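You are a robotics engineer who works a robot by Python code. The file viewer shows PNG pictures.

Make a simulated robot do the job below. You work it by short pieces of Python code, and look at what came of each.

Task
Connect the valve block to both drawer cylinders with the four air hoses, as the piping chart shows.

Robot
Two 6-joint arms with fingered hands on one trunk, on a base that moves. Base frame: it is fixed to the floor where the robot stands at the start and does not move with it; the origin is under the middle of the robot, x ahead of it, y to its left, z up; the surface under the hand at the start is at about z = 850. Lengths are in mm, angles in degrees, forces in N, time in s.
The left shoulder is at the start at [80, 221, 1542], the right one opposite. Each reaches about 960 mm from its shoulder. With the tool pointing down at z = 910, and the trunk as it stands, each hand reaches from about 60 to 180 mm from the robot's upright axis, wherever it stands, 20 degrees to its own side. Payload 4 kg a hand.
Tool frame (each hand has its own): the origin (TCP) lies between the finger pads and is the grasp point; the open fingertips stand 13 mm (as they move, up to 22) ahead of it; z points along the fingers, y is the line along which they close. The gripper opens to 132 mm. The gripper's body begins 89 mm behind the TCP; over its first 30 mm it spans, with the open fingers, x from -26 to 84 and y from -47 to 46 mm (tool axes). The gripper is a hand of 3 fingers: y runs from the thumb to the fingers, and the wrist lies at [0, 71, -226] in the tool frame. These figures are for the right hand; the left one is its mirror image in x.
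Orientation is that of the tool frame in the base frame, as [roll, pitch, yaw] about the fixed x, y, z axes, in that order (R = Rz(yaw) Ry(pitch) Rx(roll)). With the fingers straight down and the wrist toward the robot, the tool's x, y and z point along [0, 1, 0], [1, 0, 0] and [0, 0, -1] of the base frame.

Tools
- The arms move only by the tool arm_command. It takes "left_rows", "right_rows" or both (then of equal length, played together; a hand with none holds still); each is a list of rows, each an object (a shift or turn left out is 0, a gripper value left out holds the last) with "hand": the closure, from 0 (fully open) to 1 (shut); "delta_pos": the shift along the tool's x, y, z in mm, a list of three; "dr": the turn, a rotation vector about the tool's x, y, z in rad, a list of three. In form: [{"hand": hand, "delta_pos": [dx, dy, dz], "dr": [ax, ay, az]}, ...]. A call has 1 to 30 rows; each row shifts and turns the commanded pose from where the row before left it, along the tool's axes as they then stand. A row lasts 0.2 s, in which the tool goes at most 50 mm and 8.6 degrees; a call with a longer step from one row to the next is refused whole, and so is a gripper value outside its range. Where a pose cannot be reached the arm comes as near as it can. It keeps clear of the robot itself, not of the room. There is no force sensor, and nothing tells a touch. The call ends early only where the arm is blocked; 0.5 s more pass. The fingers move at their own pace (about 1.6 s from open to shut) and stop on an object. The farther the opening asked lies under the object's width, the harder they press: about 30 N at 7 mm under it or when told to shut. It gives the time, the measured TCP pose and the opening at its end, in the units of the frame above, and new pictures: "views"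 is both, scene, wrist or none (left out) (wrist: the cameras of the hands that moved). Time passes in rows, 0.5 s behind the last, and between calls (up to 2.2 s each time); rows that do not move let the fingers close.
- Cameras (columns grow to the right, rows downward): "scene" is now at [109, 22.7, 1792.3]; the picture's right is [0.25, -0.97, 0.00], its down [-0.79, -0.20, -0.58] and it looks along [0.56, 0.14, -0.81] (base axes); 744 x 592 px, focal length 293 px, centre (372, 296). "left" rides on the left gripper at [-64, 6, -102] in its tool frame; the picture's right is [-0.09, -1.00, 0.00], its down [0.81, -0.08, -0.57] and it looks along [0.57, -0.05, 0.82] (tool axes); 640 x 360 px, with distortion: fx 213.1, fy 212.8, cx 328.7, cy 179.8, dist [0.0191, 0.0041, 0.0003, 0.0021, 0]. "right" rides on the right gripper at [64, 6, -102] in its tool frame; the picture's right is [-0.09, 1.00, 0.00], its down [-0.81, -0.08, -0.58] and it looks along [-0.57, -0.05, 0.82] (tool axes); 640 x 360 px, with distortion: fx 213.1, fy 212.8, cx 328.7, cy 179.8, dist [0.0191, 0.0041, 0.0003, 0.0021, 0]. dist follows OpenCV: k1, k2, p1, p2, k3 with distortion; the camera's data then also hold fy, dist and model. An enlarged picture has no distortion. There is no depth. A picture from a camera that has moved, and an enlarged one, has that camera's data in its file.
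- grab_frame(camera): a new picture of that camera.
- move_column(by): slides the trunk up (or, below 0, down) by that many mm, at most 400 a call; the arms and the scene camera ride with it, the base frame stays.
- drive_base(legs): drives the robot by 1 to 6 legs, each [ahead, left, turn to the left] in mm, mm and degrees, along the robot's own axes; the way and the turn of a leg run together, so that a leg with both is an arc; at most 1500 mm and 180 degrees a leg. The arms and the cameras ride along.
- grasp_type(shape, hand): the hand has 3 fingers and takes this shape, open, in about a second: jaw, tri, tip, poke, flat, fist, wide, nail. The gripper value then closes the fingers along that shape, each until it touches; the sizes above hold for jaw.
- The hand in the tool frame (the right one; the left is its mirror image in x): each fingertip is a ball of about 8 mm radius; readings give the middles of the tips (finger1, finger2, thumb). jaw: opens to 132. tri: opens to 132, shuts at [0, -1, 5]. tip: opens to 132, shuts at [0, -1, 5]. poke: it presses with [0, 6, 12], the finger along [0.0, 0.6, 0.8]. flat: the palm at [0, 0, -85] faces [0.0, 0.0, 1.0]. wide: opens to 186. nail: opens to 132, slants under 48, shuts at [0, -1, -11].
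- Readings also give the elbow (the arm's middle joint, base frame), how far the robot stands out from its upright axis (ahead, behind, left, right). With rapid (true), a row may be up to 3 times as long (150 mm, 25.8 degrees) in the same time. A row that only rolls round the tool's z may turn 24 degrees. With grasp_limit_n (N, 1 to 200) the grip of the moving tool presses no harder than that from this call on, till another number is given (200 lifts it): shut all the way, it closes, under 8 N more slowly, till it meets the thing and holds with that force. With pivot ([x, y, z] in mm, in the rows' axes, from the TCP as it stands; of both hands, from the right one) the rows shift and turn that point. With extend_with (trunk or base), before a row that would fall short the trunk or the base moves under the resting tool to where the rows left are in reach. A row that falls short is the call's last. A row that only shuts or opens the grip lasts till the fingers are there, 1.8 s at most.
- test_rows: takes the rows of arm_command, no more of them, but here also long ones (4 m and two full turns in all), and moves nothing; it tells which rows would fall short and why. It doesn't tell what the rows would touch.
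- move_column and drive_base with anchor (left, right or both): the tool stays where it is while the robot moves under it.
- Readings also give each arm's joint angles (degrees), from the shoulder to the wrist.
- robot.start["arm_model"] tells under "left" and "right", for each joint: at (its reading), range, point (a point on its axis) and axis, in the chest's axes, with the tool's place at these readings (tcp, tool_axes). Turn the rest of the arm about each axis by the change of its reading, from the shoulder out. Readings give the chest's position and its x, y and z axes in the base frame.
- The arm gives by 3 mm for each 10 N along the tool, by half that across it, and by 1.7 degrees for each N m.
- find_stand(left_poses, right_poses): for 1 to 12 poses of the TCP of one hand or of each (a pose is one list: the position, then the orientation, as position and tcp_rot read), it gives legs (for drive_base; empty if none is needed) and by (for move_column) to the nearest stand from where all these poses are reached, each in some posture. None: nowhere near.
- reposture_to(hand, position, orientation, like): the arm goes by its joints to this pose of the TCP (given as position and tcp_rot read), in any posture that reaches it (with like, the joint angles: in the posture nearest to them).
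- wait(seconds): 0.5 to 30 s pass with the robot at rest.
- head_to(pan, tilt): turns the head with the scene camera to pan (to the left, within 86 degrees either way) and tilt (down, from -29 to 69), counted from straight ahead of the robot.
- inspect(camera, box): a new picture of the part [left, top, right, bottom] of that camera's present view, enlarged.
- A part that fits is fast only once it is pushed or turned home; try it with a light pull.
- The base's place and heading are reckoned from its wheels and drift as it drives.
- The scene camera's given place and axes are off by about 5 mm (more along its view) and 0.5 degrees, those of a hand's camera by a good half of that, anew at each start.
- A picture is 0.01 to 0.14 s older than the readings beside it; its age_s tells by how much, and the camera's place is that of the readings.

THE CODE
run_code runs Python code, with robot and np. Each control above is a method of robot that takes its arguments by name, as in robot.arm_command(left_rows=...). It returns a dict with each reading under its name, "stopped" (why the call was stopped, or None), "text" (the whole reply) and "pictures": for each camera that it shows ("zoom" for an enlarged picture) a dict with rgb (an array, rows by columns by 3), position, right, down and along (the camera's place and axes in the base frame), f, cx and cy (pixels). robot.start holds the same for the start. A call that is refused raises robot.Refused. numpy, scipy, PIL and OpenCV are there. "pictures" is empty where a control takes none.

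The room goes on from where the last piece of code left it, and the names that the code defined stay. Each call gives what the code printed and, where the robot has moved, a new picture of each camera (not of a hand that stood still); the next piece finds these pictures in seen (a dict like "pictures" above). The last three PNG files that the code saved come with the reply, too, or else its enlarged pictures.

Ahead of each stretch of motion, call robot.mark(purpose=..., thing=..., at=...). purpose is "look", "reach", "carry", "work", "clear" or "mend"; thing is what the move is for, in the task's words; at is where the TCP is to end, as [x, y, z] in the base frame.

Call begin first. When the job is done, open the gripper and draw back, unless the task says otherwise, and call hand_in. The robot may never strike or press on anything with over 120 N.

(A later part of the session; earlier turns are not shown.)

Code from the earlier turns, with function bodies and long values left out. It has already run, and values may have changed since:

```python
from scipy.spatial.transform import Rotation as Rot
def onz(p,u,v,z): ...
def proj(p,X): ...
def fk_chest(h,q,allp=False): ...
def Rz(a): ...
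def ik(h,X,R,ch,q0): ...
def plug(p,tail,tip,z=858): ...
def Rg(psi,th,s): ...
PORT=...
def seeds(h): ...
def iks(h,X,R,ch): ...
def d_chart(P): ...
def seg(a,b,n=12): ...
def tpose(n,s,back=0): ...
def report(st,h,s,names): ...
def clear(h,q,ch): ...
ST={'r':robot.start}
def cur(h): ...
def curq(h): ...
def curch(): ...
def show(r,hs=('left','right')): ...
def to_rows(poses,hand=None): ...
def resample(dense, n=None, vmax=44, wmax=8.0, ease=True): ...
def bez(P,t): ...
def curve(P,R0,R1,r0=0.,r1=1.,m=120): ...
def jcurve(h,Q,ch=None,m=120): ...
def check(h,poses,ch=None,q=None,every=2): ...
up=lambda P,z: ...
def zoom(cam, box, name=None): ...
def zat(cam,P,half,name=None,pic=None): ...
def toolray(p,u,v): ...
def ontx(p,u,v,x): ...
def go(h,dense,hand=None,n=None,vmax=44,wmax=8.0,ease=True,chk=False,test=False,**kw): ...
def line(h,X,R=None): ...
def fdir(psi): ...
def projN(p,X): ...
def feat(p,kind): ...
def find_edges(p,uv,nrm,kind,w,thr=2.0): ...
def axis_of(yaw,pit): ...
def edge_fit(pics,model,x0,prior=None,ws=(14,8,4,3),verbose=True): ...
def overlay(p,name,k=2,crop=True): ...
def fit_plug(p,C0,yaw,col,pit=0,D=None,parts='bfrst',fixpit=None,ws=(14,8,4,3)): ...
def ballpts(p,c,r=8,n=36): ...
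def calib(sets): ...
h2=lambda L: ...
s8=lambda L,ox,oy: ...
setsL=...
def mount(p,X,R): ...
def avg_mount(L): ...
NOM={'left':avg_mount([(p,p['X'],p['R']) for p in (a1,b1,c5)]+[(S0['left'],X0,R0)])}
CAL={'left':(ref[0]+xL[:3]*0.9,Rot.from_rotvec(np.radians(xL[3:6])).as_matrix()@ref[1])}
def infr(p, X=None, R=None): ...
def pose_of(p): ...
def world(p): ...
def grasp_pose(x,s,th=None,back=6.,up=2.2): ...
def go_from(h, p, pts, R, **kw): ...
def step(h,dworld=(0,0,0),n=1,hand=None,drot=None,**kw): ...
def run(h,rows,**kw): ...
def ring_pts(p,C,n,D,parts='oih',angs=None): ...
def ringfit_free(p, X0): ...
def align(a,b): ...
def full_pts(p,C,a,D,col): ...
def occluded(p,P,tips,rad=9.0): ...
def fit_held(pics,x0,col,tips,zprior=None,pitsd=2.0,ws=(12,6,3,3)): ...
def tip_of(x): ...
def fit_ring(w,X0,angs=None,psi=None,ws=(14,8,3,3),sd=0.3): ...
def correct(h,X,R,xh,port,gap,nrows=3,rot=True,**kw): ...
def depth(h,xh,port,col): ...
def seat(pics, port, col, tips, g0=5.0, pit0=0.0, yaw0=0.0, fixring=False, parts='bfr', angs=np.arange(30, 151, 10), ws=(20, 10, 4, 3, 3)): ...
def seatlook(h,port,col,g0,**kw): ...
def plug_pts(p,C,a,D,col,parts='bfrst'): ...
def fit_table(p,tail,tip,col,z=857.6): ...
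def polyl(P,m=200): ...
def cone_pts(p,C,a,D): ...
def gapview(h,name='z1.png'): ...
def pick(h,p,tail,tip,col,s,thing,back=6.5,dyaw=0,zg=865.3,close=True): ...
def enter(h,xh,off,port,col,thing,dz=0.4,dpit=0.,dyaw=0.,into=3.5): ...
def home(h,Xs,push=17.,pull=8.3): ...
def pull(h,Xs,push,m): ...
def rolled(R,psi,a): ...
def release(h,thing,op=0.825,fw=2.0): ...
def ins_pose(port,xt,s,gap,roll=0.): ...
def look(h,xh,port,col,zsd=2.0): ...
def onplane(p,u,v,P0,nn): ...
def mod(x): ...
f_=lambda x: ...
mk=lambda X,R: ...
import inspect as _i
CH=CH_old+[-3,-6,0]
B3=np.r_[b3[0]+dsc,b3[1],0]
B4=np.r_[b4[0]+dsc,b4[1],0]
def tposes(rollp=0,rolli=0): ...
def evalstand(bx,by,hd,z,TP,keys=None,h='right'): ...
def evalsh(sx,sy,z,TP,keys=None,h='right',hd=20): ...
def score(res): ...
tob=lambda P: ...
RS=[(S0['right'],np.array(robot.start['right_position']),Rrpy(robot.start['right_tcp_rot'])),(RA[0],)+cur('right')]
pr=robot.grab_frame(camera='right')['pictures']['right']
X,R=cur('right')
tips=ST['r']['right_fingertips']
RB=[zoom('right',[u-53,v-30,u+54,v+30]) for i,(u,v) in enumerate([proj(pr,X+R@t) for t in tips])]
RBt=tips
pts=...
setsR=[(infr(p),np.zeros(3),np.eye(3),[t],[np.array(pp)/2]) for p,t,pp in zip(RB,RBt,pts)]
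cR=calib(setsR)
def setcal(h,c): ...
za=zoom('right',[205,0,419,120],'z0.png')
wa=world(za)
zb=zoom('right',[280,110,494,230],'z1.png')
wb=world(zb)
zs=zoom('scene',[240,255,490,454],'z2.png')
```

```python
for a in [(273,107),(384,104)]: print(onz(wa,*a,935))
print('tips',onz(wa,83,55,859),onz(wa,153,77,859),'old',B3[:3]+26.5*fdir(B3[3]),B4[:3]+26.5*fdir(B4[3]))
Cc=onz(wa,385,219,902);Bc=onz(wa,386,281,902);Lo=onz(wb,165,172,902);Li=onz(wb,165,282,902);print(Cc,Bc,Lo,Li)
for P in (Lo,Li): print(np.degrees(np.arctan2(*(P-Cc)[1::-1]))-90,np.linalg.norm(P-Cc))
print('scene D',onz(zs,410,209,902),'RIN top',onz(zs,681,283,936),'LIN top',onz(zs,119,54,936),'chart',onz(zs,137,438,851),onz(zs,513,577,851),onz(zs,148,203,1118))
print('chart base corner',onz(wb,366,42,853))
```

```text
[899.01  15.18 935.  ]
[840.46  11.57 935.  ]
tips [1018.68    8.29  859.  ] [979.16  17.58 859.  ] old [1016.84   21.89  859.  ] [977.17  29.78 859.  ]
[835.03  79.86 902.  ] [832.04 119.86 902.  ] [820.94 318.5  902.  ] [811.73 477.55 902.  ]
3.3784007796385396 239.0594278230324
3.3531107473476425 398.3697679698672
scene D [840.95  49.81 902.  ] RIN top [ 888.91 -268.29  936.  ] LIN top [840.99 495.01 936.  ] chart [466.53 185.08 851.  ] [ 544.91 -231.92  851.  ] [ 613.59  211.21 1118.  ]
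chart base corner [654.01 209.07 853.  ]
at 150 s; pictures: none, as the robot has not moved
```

```python
PSI=3.4;n=fdir(PSI);lat=np.array([-n[1],n[0],0])
PORT['C']=np.r_[Cc[:2],902.];PORT['D']=PORT['C']-40*lat;PORT['ROUT']=PORT['C']-200*lat;PORT['RIN']=PORT['C']-360*lat
CH=CH+[1,-9,0]
B4=np.array([973.5,-8.3,859,77.7,0]);B3=np.array([1013.5,-17.7,859,78.6,0])
Xg,Rgr=grasp_pose(B4,-1,back=6.5);Xh=Xg+[0,0,48]
X0,R0=cur('right')
dense=curve([X0,X0+[90,-20,-40],Xh+[0,0,110],Xh],R0,Rgr,r1=0.8)
P=resample(dense);q=check('right',P,every=2)
rows=go('right',dense,hand=0.825,test=True)
bx,by,hd=ST['r']['robot x, y, heading']
for roll in (0,-6,-12):
    print(roll,[(k,q.round().tolist(),round(e,1),c[:2]) for k,(q,e,c) in evalstand(bx,by,hd,1579,tposes(0,roll),['D0','D1']).items()])
for roll in (45,55,60):
    print(roll,[(k,q.round().tolist(),round(e,1),c[:2]) for k,(q,e,c) in evalstand(bx,by,hd,1579,tposes(0,roll),['ROUT0','ROUT1']).items()])
print([(k,q.round().tolist(),round(e,1),c[:2]) for k,(q,e,c) in evalstand(bx,by,hd,1579,tposes(),['b3','b4']).items()])
```

```text
0 [ 848.   16. 1244.] [11, 17, 0, 123, -18, -101, -147] e 0.0 ('el', 55)
2 [ 883.    8. 1219.] [14, 17, 0, 117, -19, -97, -146] e 0.0 ('el', 52)
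4 [ 926.   -2. 1152.] [18, 16, 0, 106, -21, -87, -141] e 0.0 ('el', 50)
6 [ 951.   -9. 1076.] [19, 16, 0, 93, -24, -77, -134] e 0.0 ('el', 50)
8 [966. -13. 998.] [19, 17, 0, 78, -30, -67, -124] e 0.0 ('fore', 47)
10 [971. -15. 928.] [20, 19, 0, 63, -33, -56, -116] e 0.0 ('fore', 32)
11 [972. -15. 914.] [20, 20, 0, 59, -35, -54, -114] e 0.0 ('fore', 31)
11 every row is in reach
right fingertips at the last pose, as now bent (base frame): [[897.0, -10.0, 907.0], [902.0, 14.0, 909.0], [1045.0, -29.0, 909.0]]
0 [('D0', [-0.0, 20.0, 0.0, 58.0, -29.0, -107.0, -40.0], np.float64(0.0), ('fore', 12)), ('D1', [2.0, 24.0, 0.0, 51.0, -30.0, -103.0, -42.0], np.float64(0.0), ('fore', 27))]
-6 [('D0', [-2.0, 25.0, 0.0, 48.0, -31.0, -108.0, -38.0], np.float64(0.0), ('fore', 19)), ('D1', [1.0, 30.0, 0.0, 40.0, -32.0, -104.0, -39.0], np.float64(0.0), ('fore', 39))]
-12 [('D0', [-3.0, 32.0, 0.0, 35.0, -33.0, -108.0, -35.0], np.float64(0.0), ('fore', 31)), ('D1', [-1.0, 41.0, 0.0, 17.0, -33.0, -100.0, -33.0], np.float64(0.0), ('fore', 69))]
45 [('ROUT0', [43.0, -12.0, 0.0, 93.0, 4.0, -74.0, -81.0], np.float64(0.0), ('fore', 8)), ('ROUT1', [44.0, -7.0, 0.0, 89.0, 4.0, -74.0, -82.0], np.float64(0.0), ('fore', 13))]
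55 [('ROUT0', [50.0, -12.0, 0.0, 89.0, 15.0, -70.0, -90.0], np.float64(0.0), ('fore', 31)), ('ROUT1', [50.0, -7.0, 0.0, 84.0, 15.0, -71.0, -91.0], np.float64(0.0), ('fore', 33))]
60 [('ROUT0', [53.0, -11.0, 0.0, 86.0, 21.0, -69.0, -96.0], np.float64(0.0), ('fore', 41)), ('ROUT1', [53.0, -6.0, 0.0, 81.0, 21.0, -69.0, -96.0], np.float64(0.0), ('fore', 42))]
[('b3', [24.0, 34.0, 0.0, 28.0, -44.0, -37.0, -103.0], np.float64(0.0), ('fore', 80)), ('b4', [20.0, 25.0, 0.0, 43.0, -41.0, -44.0, -106.0], np.float64(0.0), ('fore', 34))]
at 150 s; pictures: scene
```

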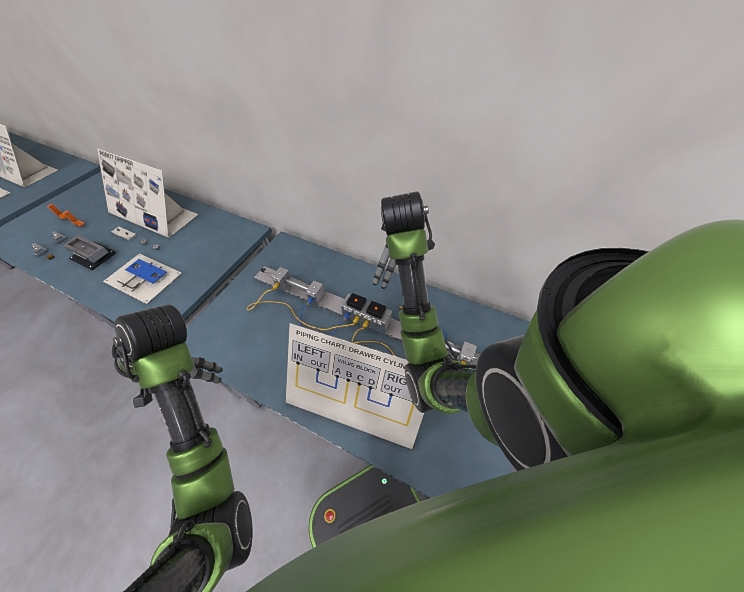

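```python
robot.mark(purpose='reach',thing='blue hose, plug for D',at=Xg.tolist())
m_=len(resample(dense))-1
hv=np.minimum(np.arange(1,m_+1)/8,1)*0.825
r=go('right',dense,hand=hv)
print(clear('right',curq('right'),curch()))
pr=robot.grab_frame(camera='right')['pictures']['right'];X,R=cur('right');tips=ST['r']['right_fingertips']
print([proj(pr,X+R@t) for t in tips])
RC=zoom('right',[268,125,404,201]);RCt=tips;RS.append((RC,X,R))
q=infr(RC);q['ov']=[projN(q,ballpts(q,np.array(t))) for t in tips];overlay(q,'z1.png')
ph=zat('right',B4[:3],60,'z2.png')
```

```text
t 152.4 stopped None base [276.8, -261.9, 57.4] chest [279.7, -258.4, 1580.0]
  right [972.4, -15.8, 911.9] [-180.0, 4.2, -102.2] w 20.6 q [20.6, 19.2, 0.0, 60.2, -33.9, -53.3, -115.1] tips [[11.8, 18.7, 4.9], [-12.1, 18.1, 4.3], [-0.4, -17.8, 4.7]]
('fore', 28, array([ 636., -220., 1238.]))
[array([364.55, 145.91]), array([363.47, 182.12]), array([301.8 , 170.12])]
at 152 s; pictures: scene, right, z1.png, z2.png
```

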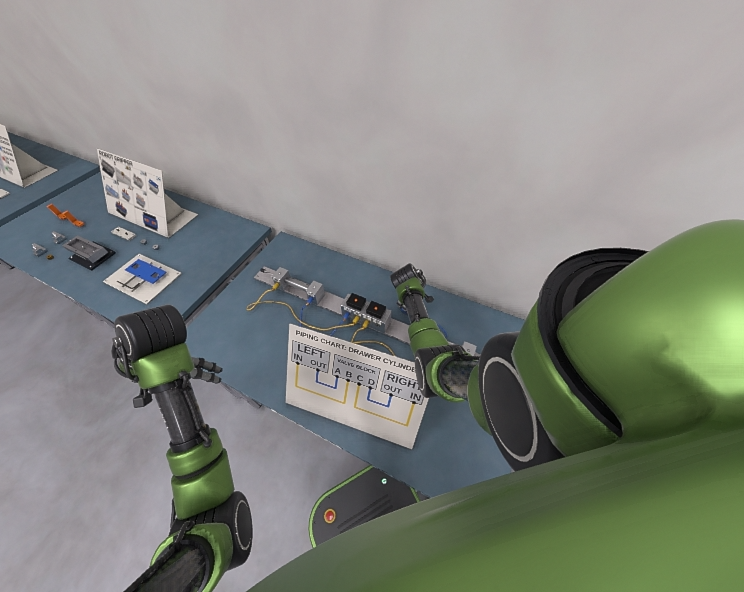

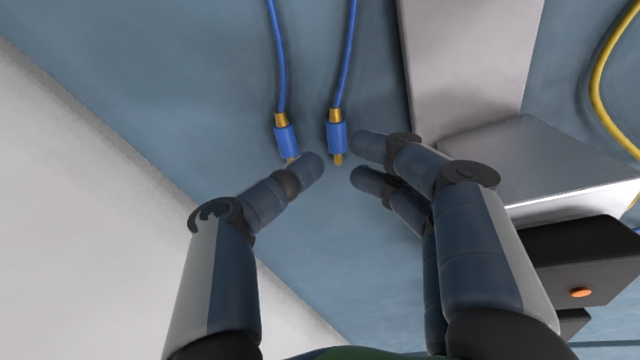

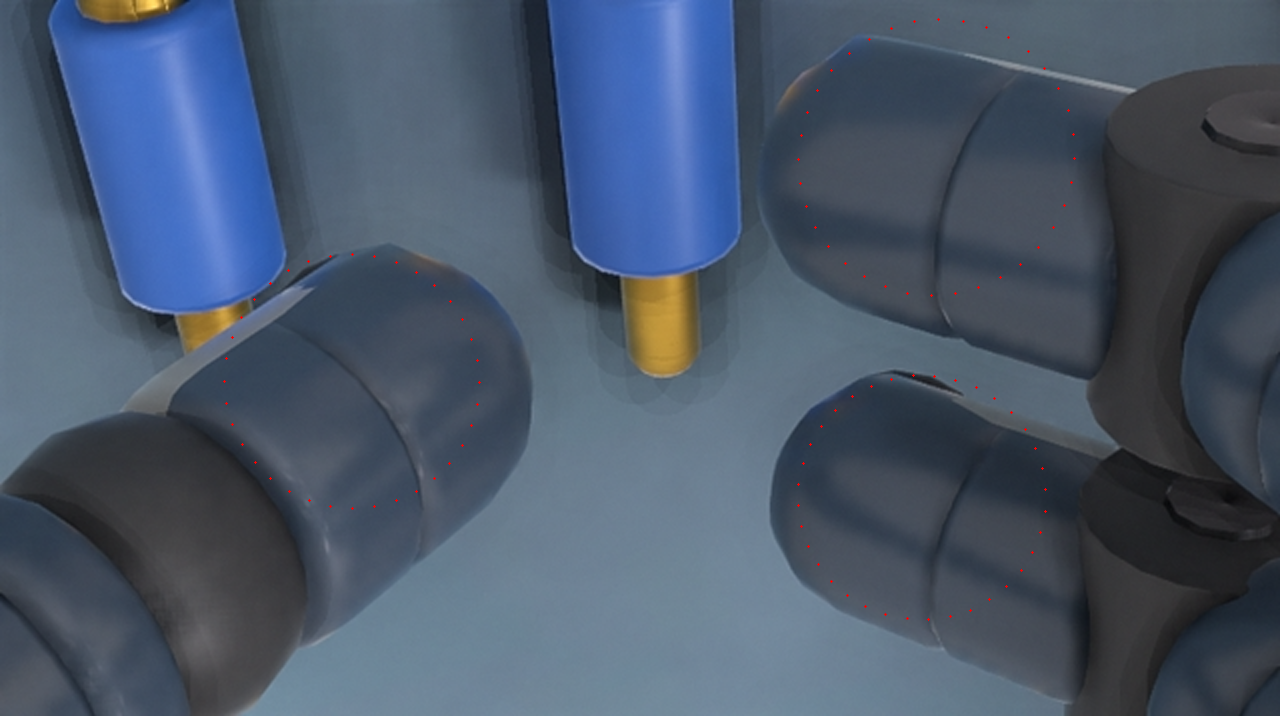

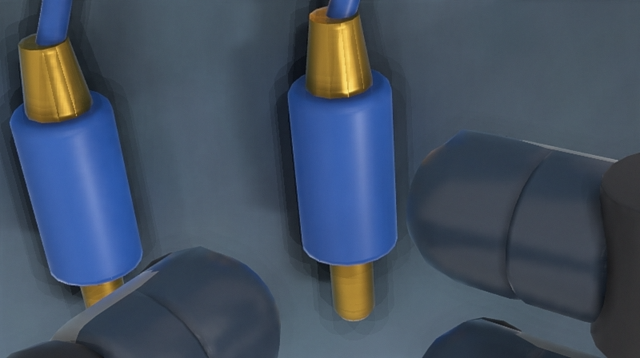

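```python
g=robot.grab_frame(camera='right');print(g['text'][:900]);print(g.keys())
```

```text
taken
dict_keys(['stopped', 'text', 'taken', 'pictures'])
at 152 s; pictures: none, as the robot has not moved
```

```python
r=robot.wait(seconds=0.5);show(r,('right',))
X,R=cur('right');tips=ST['r']['right_fingertips']
RC=zoom('right',[268,125,404,201]);RCt=tips
q=infr(RC);q['ov']=[projN(q,ballpts(q,np.array(t))) for t in tips];overlay(q,'z1.png')
```

```text
t 152.9 stopped None base [276.8, -261.9, 57.4] chest [279.7, -258.4, 1580.0]
  right [972.2, -15.8, 911.8] [-180.0, 4.2, -102.1] w 20.9 q [20.5, 19.2, 0.0, 60.3, -34.0, -53.2, -115.1] tips [[11.9, 19.4, 5.3], [-11.4, 18.4, 4.8], [-0.1, -20.7, 4.9]]
at 153 s; pictures: scene, z1.png
```

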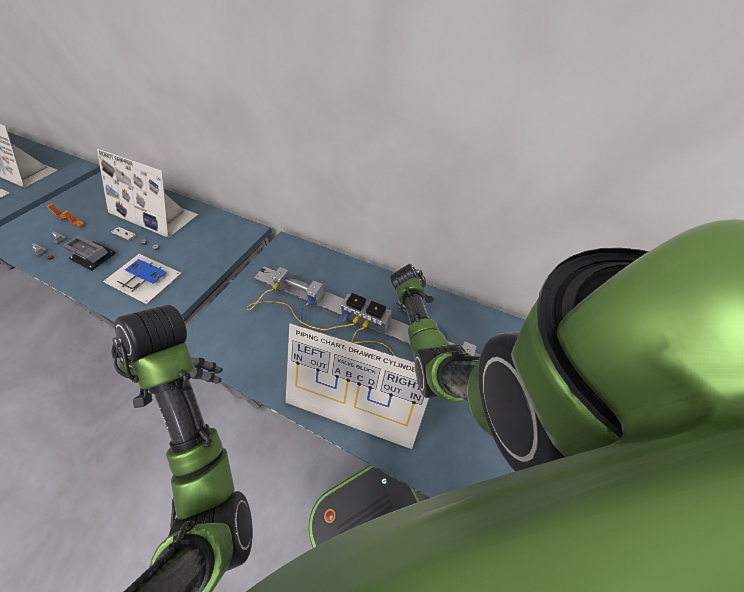

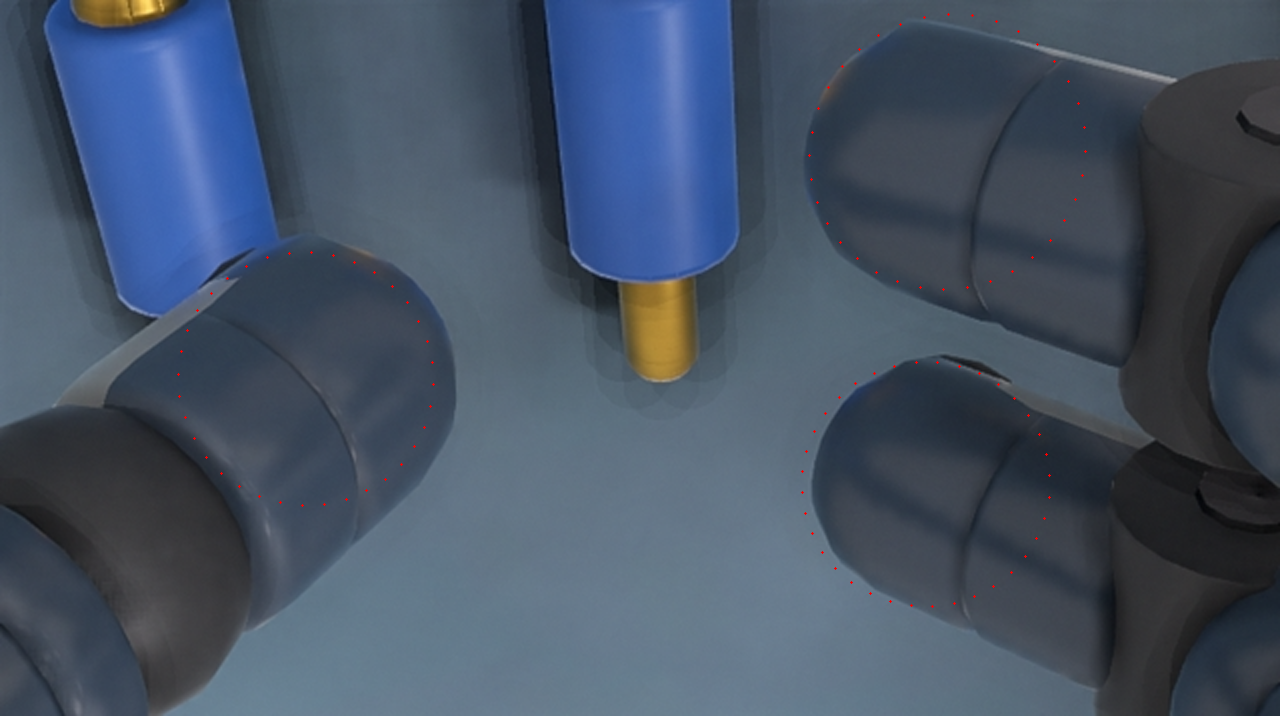

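```python
RS.append((RC,X,R));NOM['right']=avg_mount(RS);CAL['right']=NOM['right']
pts2=[[(850,58),(822,100),(808,140),(806,180),(818,220),(845,255),(885,280)],
[(870,378),(840,405),(818,442),(812,490),(822,530),(848,565),(890,588)],
[(365,250),(410,280),(440,320),(455,370),(452,420),(432,465)]]
setsR=[(infr(p),np.zeros(3),np.eye(3),[t],[np.array(pp)/2]) for p,t,pp in zip(RB,RBt,pts)]+[(infr(RC),np.zeros(3),np.eye(3),RCt,[np.array(a)/2 for a in pts2])]
cR=calib(setsR);setcal('right',cR);print(NOM['right'][0],CAL['right'][0])
ph=zoom('right',[283,102,390,170],'z2.png')
w=world(ph)
x=fit_plug(w,B4[:3],B4[3],'blue',fixpit=0.5,ws=(30,14,8,4,3));print(x);overlay(w,'z1.png')
```

```text
[ 0.35 -4.75 -3.76 -0.29 -0.01 -0.5   8.44] [0.47 0.45 0.38 0.16 0.24 0.11 0.09] rms 0.37444165136211804
[  64.11    5.13 -100.56] [  64.46    0.38 -104.32]
edges [79] of [79] med res 0.25
[972.96  -7.83 859.27  78.13  -0.73]
at 153 s; pictures: z2.png, z1.png
```

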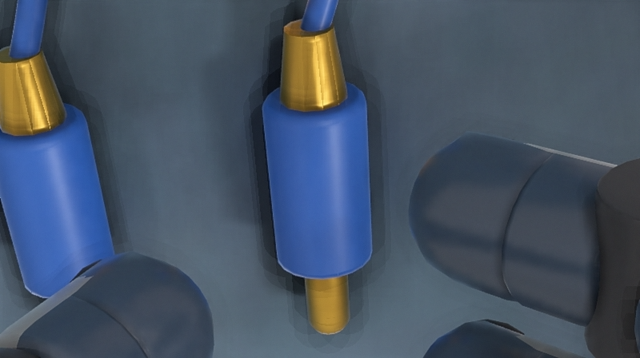

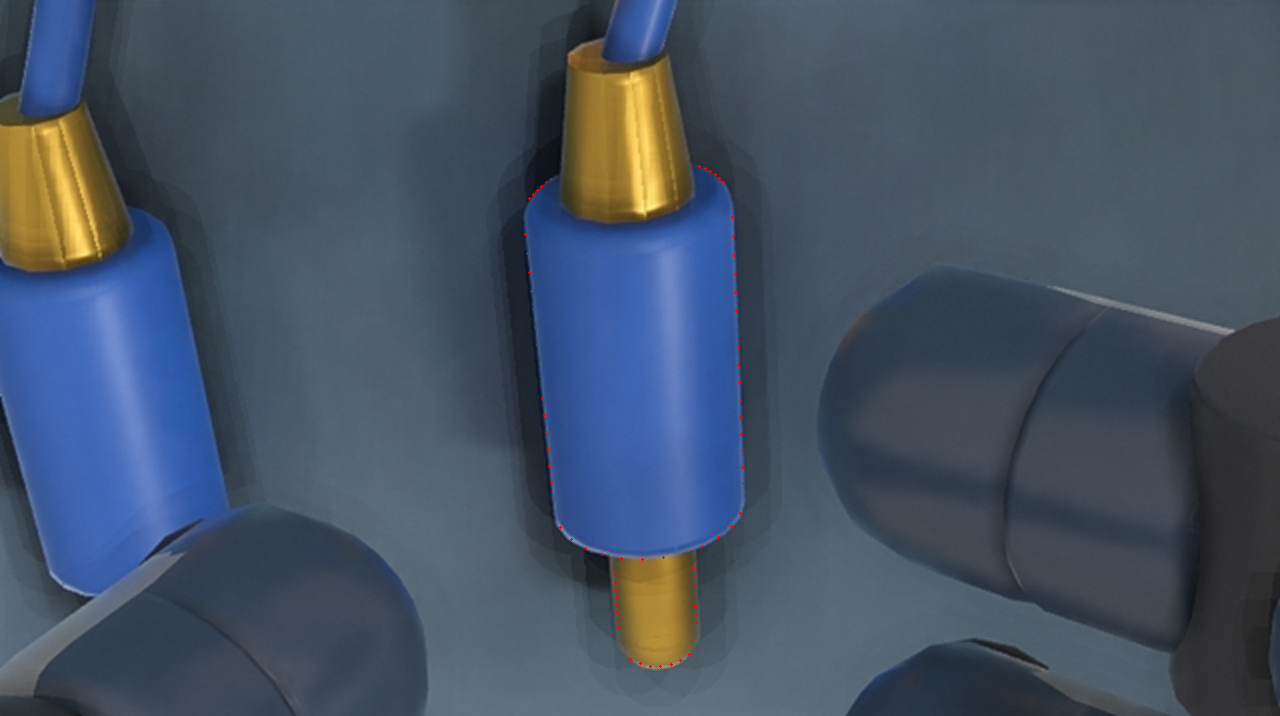

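```python
SRC={nm:_i.getsource(globals()[nm]) for nm in ['look','gapview','pick','seatlook']}
for nm,s_ in SRC.items(): exec(s_.replace("dx=0 if h=='left' else 6","dx=0 if h=='left' else 12"),globals())
xa=pick('right',ph,(310,28),(328,333),'blue',-1,'blue hose, plug for D',back=7.0,zg=864.4)
```

```text
edges [79] of [79] med res 0.27
plug [972.98  -7.73 859.    78.13   0.  ]
t 155.4 stopped None base [276.8, -261.9, 57.4] chest [279.8, -258.3, 1580.0]
  right [971.3, -12.3, 865.1] [179.9, 4.0, -101.7] w 8.0 q [20.2, 23.7, 0.0, 45.0, -39.4, -44.8, -106.9] tips [[12.1, 11.4, 4.6], [-11.5, 12.8, 5.4], [-0.4, -11.2, 3.2]]
expected [-4.2  -0.94  6.64]
edges [54] of [61] med res 0.54
[  -5.64    0.      7.97 -174.9     3.59] [-31.99  -2.35   9.63]
at 155 s; pictures: scene, right, z1.png
```

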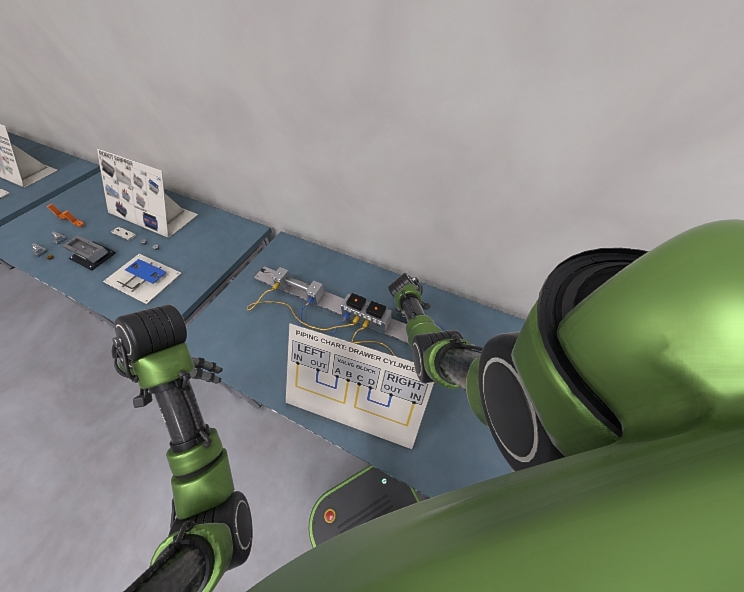

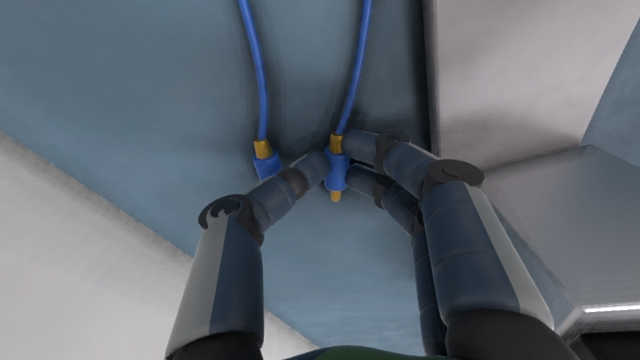

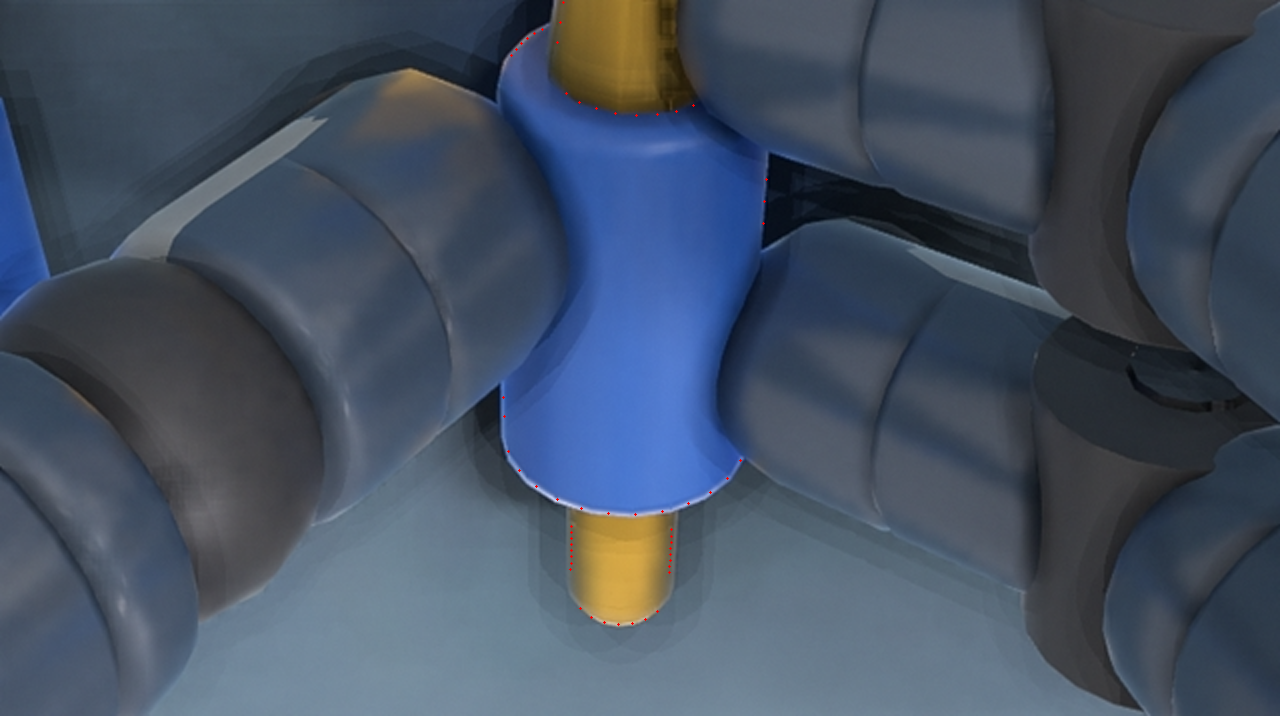

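```python
def clear2(h,q,ch):
    X,R,P=fk_chest(h,q,True);P=[ch[1]@p+ch[0] for p in P]
    a=(P[5]-P[4]);L=np.linalg.norm(a);a/=L
    s=np.arange(-110,L,5.);rad=np.where(s<25,49,np.where(s<70,42,np.where(s<185,32,42)))
    d=d_chart(P[4]+s[:,None]*a)-rad;i=d.argmin();return round(d[i]),s[i]
x,r_,P=fk_chest('right',curq('right'),True);a=P[5]-P[4];a/=np.linalg.norm(a);v=P[3]-P[4];print(v@a,np.linalg.norm(v-a*(v@a)))
ch=curch();print('now',clear2('right',curq('right'),ch))
# draw the model on the scene picture
zs=zoom('scene',[350,250,530,393]);X_,R_,P=fk_chest('right',curq('right'),True);P=[ch[1]@p+ch[0] for p in P];a=(P[5]-P[4]);L=np.linalg.norm(a);a/=L
s=np.arange(-110,L,10.);rad=np.where(s<25,49,np.where(s<70,42,np.where(s<185,32,42)));zs['ov']=[]
for si,ri in zip(s,rad):
    c=P[4]+si*a;e=np.cross(a,c-zs['position']);e/=np.linalg.norm(e);zs['ov'].append(projN(zs,[c+ri*e,c-ri*e]))
zs['ov'].append(projN(zs,seg(CH[2],CH[3],40)));overlay(zs,'s.png')
xp=np.r_[-5.2,0,7.4,xa[3],xa[4]]
for roll in (0,-4,-8):
    for gap in (20,9,0,-14):
        Xi,Ri=ins_pose(PORT['D'],xp,-1,gap,roll);q,e=ik('right',Xi,Ri,ch,[0,20,0,58,-29,-107,-40]);print(roll,gap,q.round(),round(e,1),clear('right',q,ch)[:2],clear2('right',q,ch))
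```

```text
-109.50050054806077 37.858293407444656
now (22, np.float64(-20.0))
0 20 [  -2.   20.    0.   59.  -28. -108.  -40.] 0.0 ('fore', 10) (11, np.float64(60.0))
0 9 [  -0.   21.    0.   57.  -28. -107.  -40.] 0.0 ('fore', 15) (12, np.float64(20.0))
0 0 [   0.   22.    0.   55.  -29. -106.  -41.] 0.0 ('fore', 19) (14, np.float64(20.0))
0 -14 [   2.   24.    0.   52.  -29. -104.  -42.] 0.0 ('fore', 26) (19, np.float64(20.0))
-4 20 [  -3.   23.    0.   53.  -30. -109.  -39.] 0.0 ('fore', 14) (14, np.float64(20.0))
-4 9 [  -2.   24.    0.   51.  -30. -108.  -39.] 0.0 ('fore', 20) (17, np.float64(20.0))
-4 0 [  -1.   25.    0.   49.  -30. -107.  -40.] 0.0 ('fore', 25) (20, np.float64(20.0))
-4 -14 [   1.   27.    0.   46.  -31. -105.  -40.] 0.0 ('fore', 33) (27, np.float64(20.0))
-8 20 [  -4.   27.    0.   46.  -31. -110.  -37.] 0.0 ('fore', 20) (19, np.float64(20.0))
-8 9 [  -3.   28.    0.   43.  -31. -108.  -38.] 0.0 ('fore', 27) (24, np.float64(20.0))
-8 0 [  -2.   29.    0.   41.  -32. -107.  -38.] 0.0 ('fore', 33) (28, np.float64(20.0))
-8 -14 [  -0.   32.    0.   37.  -32. -105.  -38.] 0.0 ('fore', 43) (38, np.float64(20.0))
at 155 s; pictures: s.png
```

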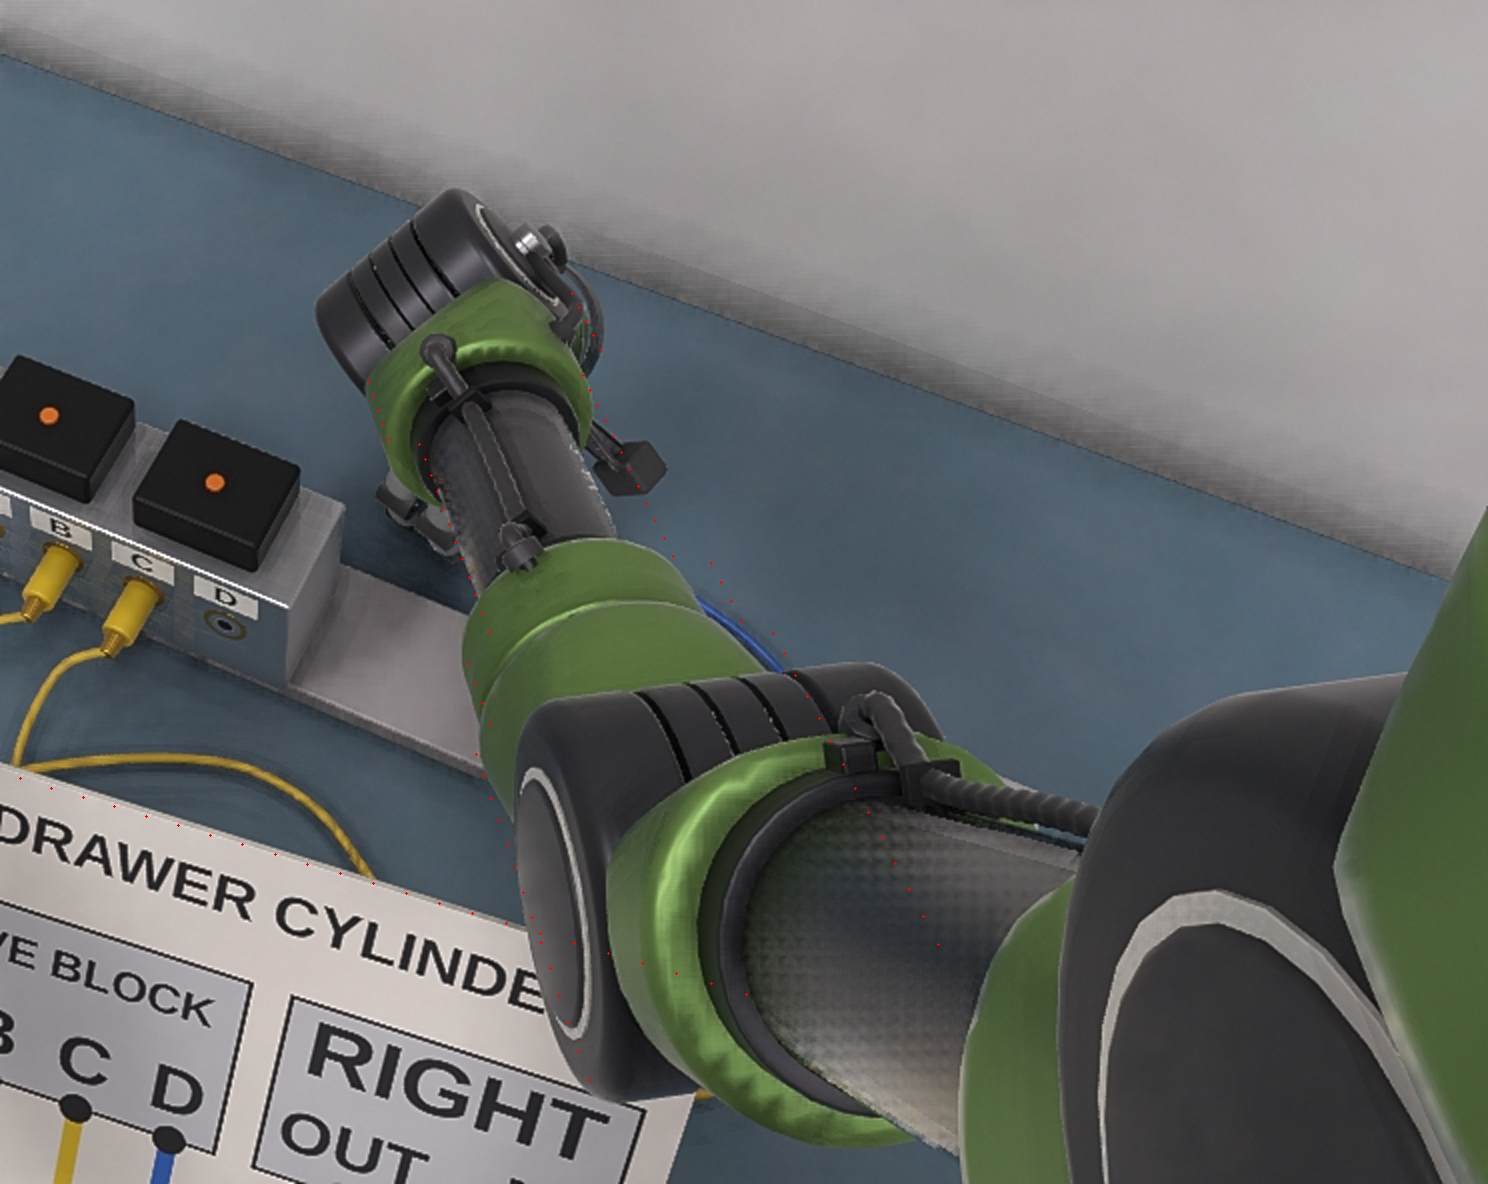

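```python
def check2(h,P,q=None):
    ch=curch();q=curq(h) if q is None else q
    for i,(X,R) in enumerate(P):
        q,e=ik(h,X,R,ch,q);print(i,X.round(),'tip',(X+R@tip_of(xp)).round(),np.round(q).astype(int).tolist(),round(e,1),clear(h,q,ch)[:2],clear2(h,q,ch)[0])
    return q
Xi,Ri=ins_pose(PORT['D'],xp,-1,9.5,-5);X0,R0=cur('right')
dense=curve([X0,X0+[0,0,110],[975,-20,1075],[830,-20,1075],[775,35,1020],Xi+[-5,0,50],Xi],R0,Ri,r0=0.12,r1=0.8)
P=resample(dense,vmax=34);q=check2('right',P)
rows=go('right',dense,vmax=34,test=True)
```

```text
0 [971. -12. 865.] tip [980.  19. 858.] [20, 25, 0, 43, -40, -44, -106] 0.0 ('fore', 35) 26
1 [971. -12. 877.] tip [980.  19. 870.] [20, 23, 0, 47, -39, -47, -108] 0.0 ('fore', 33) 24
2 [971. -12. 902.] tip [980.  19. 895.] [20, 21, 0, 56, -35, -51, -113] 0.0 ('fore', 31) 22
3 [972. -13. 935.] tip [980.  18. 928.] [20, 19, 0, 64, -33, -57, -118] 0.0 ('fore', 35) 24
4 [972. -13. 969.] tip [981.  17. 962.] [20, 18, 0, 71, -31, -62, -121] 0.0 ('fore', 42) 29
5 [ 972.  -15. 1002.] tip [983.  15. 995.] [19, 18, 0, 77, -32, -69, -120] 0.0 ('el', 49) 36
6 [ 973.  -17. 1035.] tip [ 987.   12. 1028.] [19, 19, 0, 81, -34, -77, -117] 0.0 ('el', 49) 43
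7 [ 957.  -19. 1062.] tip [ 975.    7. 1055.] [17, 19, 0, 86, -38, -86, -112] 0.0 ('el', 50) 46
8 [ 926.  -20. 1073.] tip [ 947.    4. 1066.] [14, 17, 0, 91, -41, -94, -107] 0.0 ('el', 53) 48
9 [ 892.  -20. 1075.] tip [ 916.    2. 1067.] [11, 14, 0, 94, -43, -101, -102] 0.0 ('el', 59) 50
10 [ 859.  -17. 1072.] tip [ 885.    3. 1065.] [7, 12, 0, 96, -45, -107, -95] 0.0 ('fore', 62) 53
11 [ 828.   -9. 1064.] tip [ 855.    8. 1056.] [3, 12, 0, 96, -46, -113, -87] 0.0 ('fore', 62) 55
12 [ 803.    7. 1048.] tip [ 832.   20. 1041.] [0, 12, 0, 92, -44, -115, -77] 10.0 ('fore', 59) 52
13 [ 787.   24. 1027.] tip [ 818.   33. 1020.] [-2, 12, 0, 87, -41, -115, -66] 23.6 ('cam', 43) 45
14 [ 781.   34. 1005.] tip [813.  39. 998.] [-3, 15, 0, 79, -37, -115, -56] 30.9 ('fore', 40) 36
15 [786.  37. 978.] tip [818.  38. 971.] [-2, 18, 0, 70, -33, -115, -47] 24.4 ('fore', 33) 28
16 [791.  37. 946.] tip [823.  39. 939.] [-2, 22, 0, 60, -32, -115, -43] 1.0 ('fore', 29) 25
17 [795.  38. 921.] tip [827.  39. 914.] [-2, 24, 0, 53, -31, -111, -40] 0.0 ('fore', 23) 20
18 [796.  38. 909.] tip [828.  39. 902.] [-2, 25, 0, 49, -30, -108, -39] 0.0 ('fore', 21) 18
18 right hand would fall short: row 12, 13, 14 (row 12: joint 5 at its end (1 is at the shoulder); short by 17.0 mm and 4.0 degrees; another posture of the arm reaches the last pose; with extend_with the robot looks for a place from which the rows are in reach)
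right fingertips at the last pose, as now bent (base frame): [[782.0, 48.0, 903.0], [805.0, 53.0, 903.0], [797.0, 27.0, 907.0]]
at 155 s; pictures: scene
```

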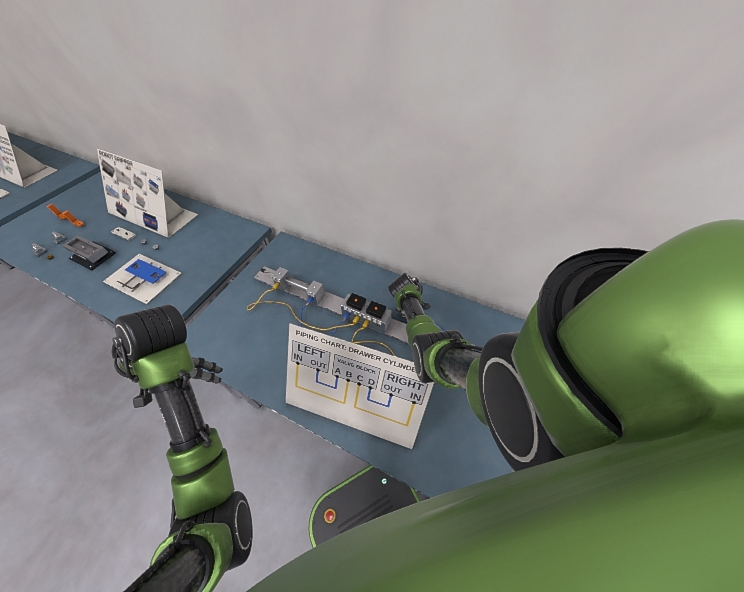

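```python
dense=curve([X0,X0+[0,0,70],[940,-28,1005],[840,-25,1005],[797,15,965],Xi+[-3,-2,20],Xi],R0,Ri,r0=0.14,r1=0.97)
P=resample(dense,vmax=30);q=check2('right',P)
rows=go('right',dense,vmax=30,test=True)
```

```text
0 [971. -12. 865.] tip [980.  19. 858.] [20, 25, 0, 43, -40, -44, -106] 0.0 ('fore', 35) 26
1 [971. -12. 875.] tip [980.  19. 869.] [20, 24, 0, 47, -39, -47, -108] 0.0 ('fore', 33) 24
2 [970. -13. 898.] tip [979.  18. 891.] [20, 21, 0, 55, -36, -51, -112] 0.0 ('fore', 30) 21
3 [967. -14. 927.] tip [976.  17. 920.] [20, 19, 0, 63, -33, -56, -117] 0.0 ('fore', 30) 21
4 [961. -17. 956.] tip [971.  13. 949.] [19, 17, 0, 71, -32, -62, -118] 0.0 ('fore', 32) 23
5 [949. -23. 982.] tip [962.   7. 975.] [18, 15, 0, 78, -35, -71, -114] 0.0 ('fore', 36) 27
6 [925. -26. 999.] tip [942.   1. 992.] [15, 13, 0, 84, -37, -79, -109] 0.0 ('fore', 37) 30
7 [ 896.  -27. 1005.] tip [916.  -1. 998.] [12, 11, 0, 87, -40, -86, -103] 0.0 ('fore', 38) 31
8 [ 867.  -25. 1004.] tip [889.  -1. 996.] [9, 9, 0, 89, -41, -91, -96] 0.0 ('fore', 38) 32
9 [839. -18. 997.] tip [863.   4. 990.] [5, 8, 0, 89, -43, -97, -89] 0.0 ('fore', 37) 33
10 [817.  -4. 984.] tip [844.  14. 976.] [2, 10, 0, 85, -43, -103, -79] 0.0 ('fore', 32) 31
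11 [802.  12. 966.] tip [831.  27. 959.] [-1, 13, 0, 78, -41, -107, -68] 0.0 ('fore', 25) 26
12 [795.  24. 949.] tip [826.  35. 941.] [-2, 16, 0, 70, -38, -109, -58] 0.0 ('fore', 20) 21
13 [794.  33. 931.] tip [826.  38. 924.] [-2, 20, 0, 61, -35, -110, -49] 0.0 ('fore', 19) 18
14 [795.  36. 918.] tip [827.  39. 911.] [-2, 24, 0, 53, -31, -110, -41] 0.0 ('fore', 21) 18
15 [796.  38. 909.] tip [828.  39. 902.] [-2, 25, 0, 49, -30, -108, -39] 0.0 ('fore', 21) 18
15 every row is in reach
right fingertips at the last pose, as now bent (base frame): [[782.0, 48.0, 903.0], [805.0, 52.0, 903.0], [797.0, 27.0, 907.0]]
at 155 s; pictures: scene
```

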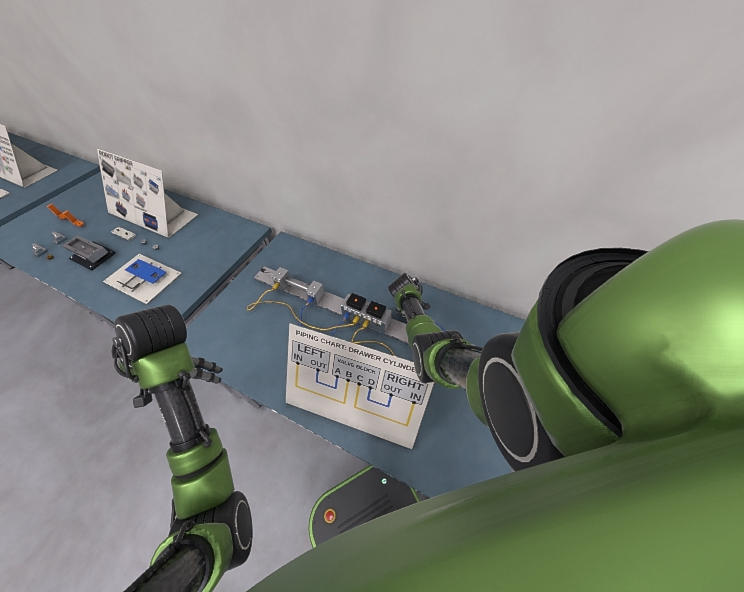

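```python
robot.mark(purpose='carry',thing='blue hose, plug for D',at=Xi.tolist())
r=go('right',dense,vmax=30)
print(clear2('right',curq('right'),curch()))
xh,port,X,R,off=look('right',xp,PORT['D'],'blue')
```

```text
t 159.1 stopped None base [276.8, -261.9, 57.4] chest [280.0, -257.6, 1579.7]
  right [794.0, 39.5, 909.7] [-174.8, 3.1, -171.4] w 8.5 q [-1.8, 24.0, 0.0, 51.3, -30.5, -109.1, -39.3] tips [[12.4, 10.7, 5.0], [-11.5, 12.8, 5.4], [-0.4, -9.5, 1.8]]
(16, np.float64(20.0))
edges [47, 35] of [58, 58] med res 1.0
edges [35, 24] of [58, 58] med res 0.32
edges [57] of [60] med res 0.29
held [  -5.79    0.87    7.98 -175.77   -1.91] tip [-32.21  -1.09   7.09]
ring [836.78  43.29 900.96   3.48  -0.11] 30
port - tip (ahead,left,up) [10.5   0.61 -3.18] axis yaw,pitch 1.1058118516981037 5.3630115562561675
at 159 s; pictures: scene, right, z2.png, z1.png
```

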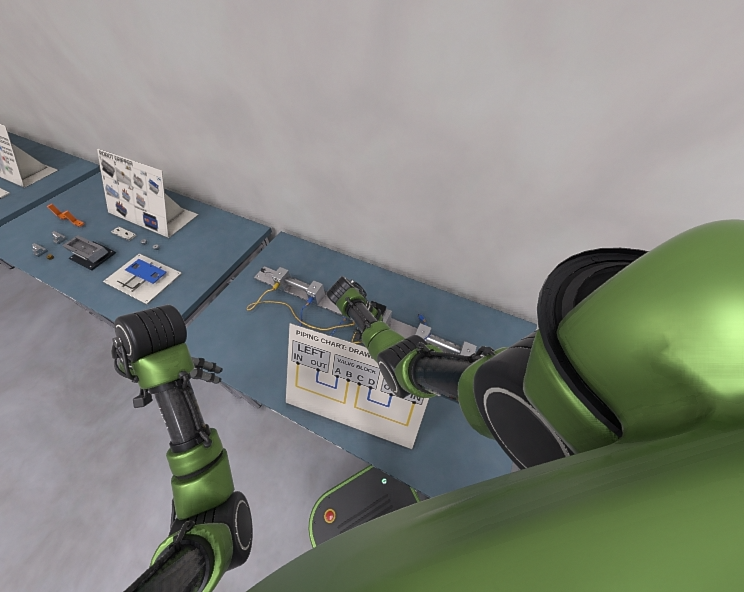

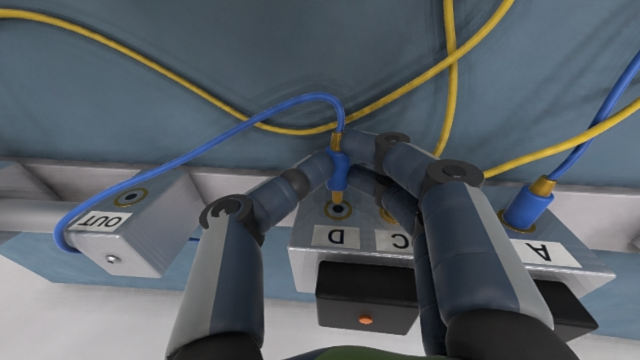

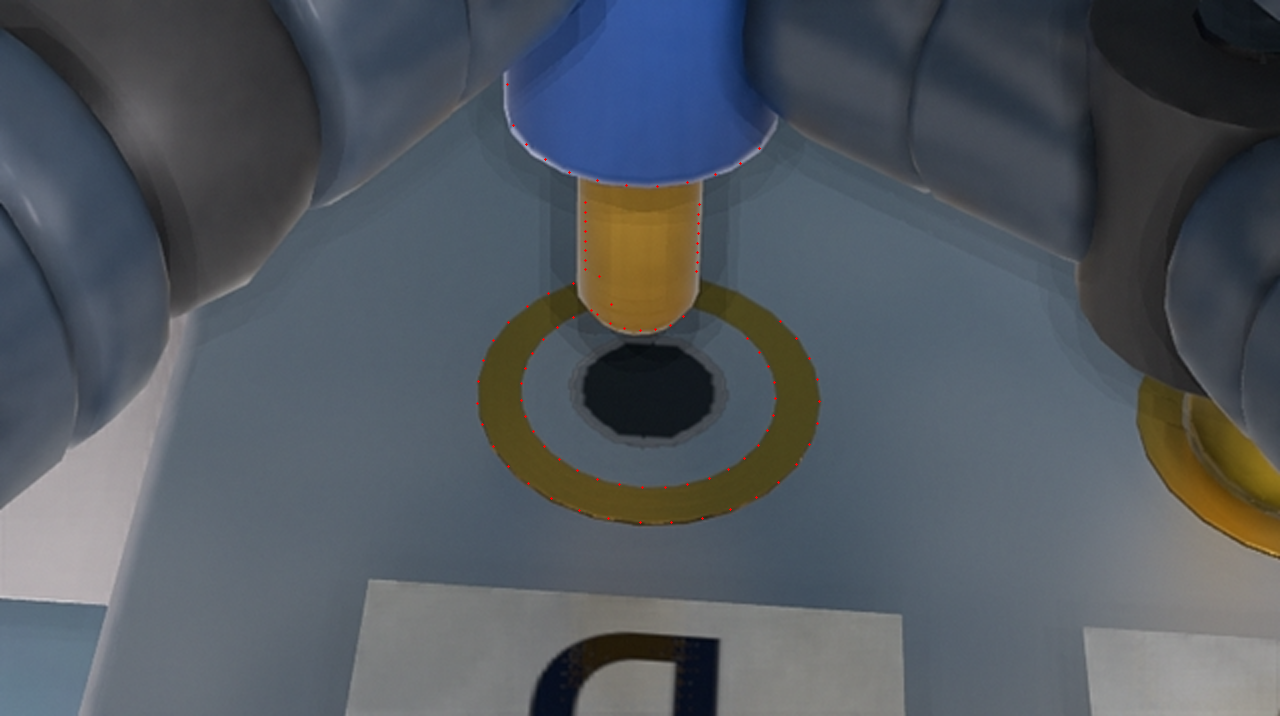

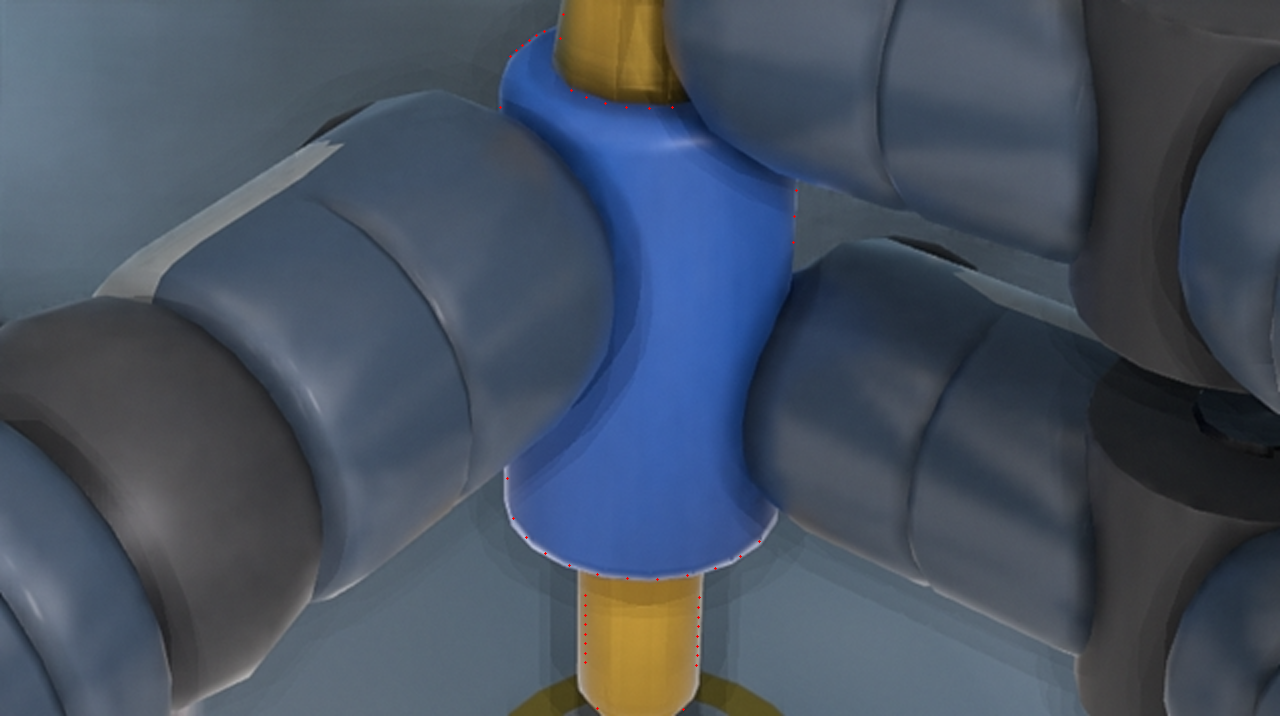

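```python
p1=zoom('right',[284,120,391,180]);p2=zoom('right',[284,150,391,210]);tips=ST['r']['right_fingertips']
for x0 in ([-5.5,0.9,7,-175.8,-5],[-4.5,0.9,5.5,-175.8,-2],[-6,0.9,8,-175.8,-9]):
    x,ts=fit_held([p1,p2],np.array(x0),'blue',tips,pitsd=6,ws=(12,8,6,4,3));print(x,tip_of(x))
overlay(ts[0],'z1.png');overlay(ts[1],'z2.png')
zs=zoom('scene',[385,290,475,362],'s.png')
```

```text
edges [1, 1] of [69, 69] med res 0.0
[  21.83    9.48  -47.6  -195.33   -5.  ] [ -3.63  16.46 -49.91]
edges [7, 2] of [57, 57] med res 0.01
[  -6.      2.04    8.19 -173.27   -2.  ] [-32.31  -1.06   7.27]
edges [1, 0] of [62, 62] med res 0.0
[ -16.51   -0.6    30.17 -180.37   -9.  ] [-42.7   -0.43  26.03]
at 161 s; pictures: z1.png, z2.png, s.png
```

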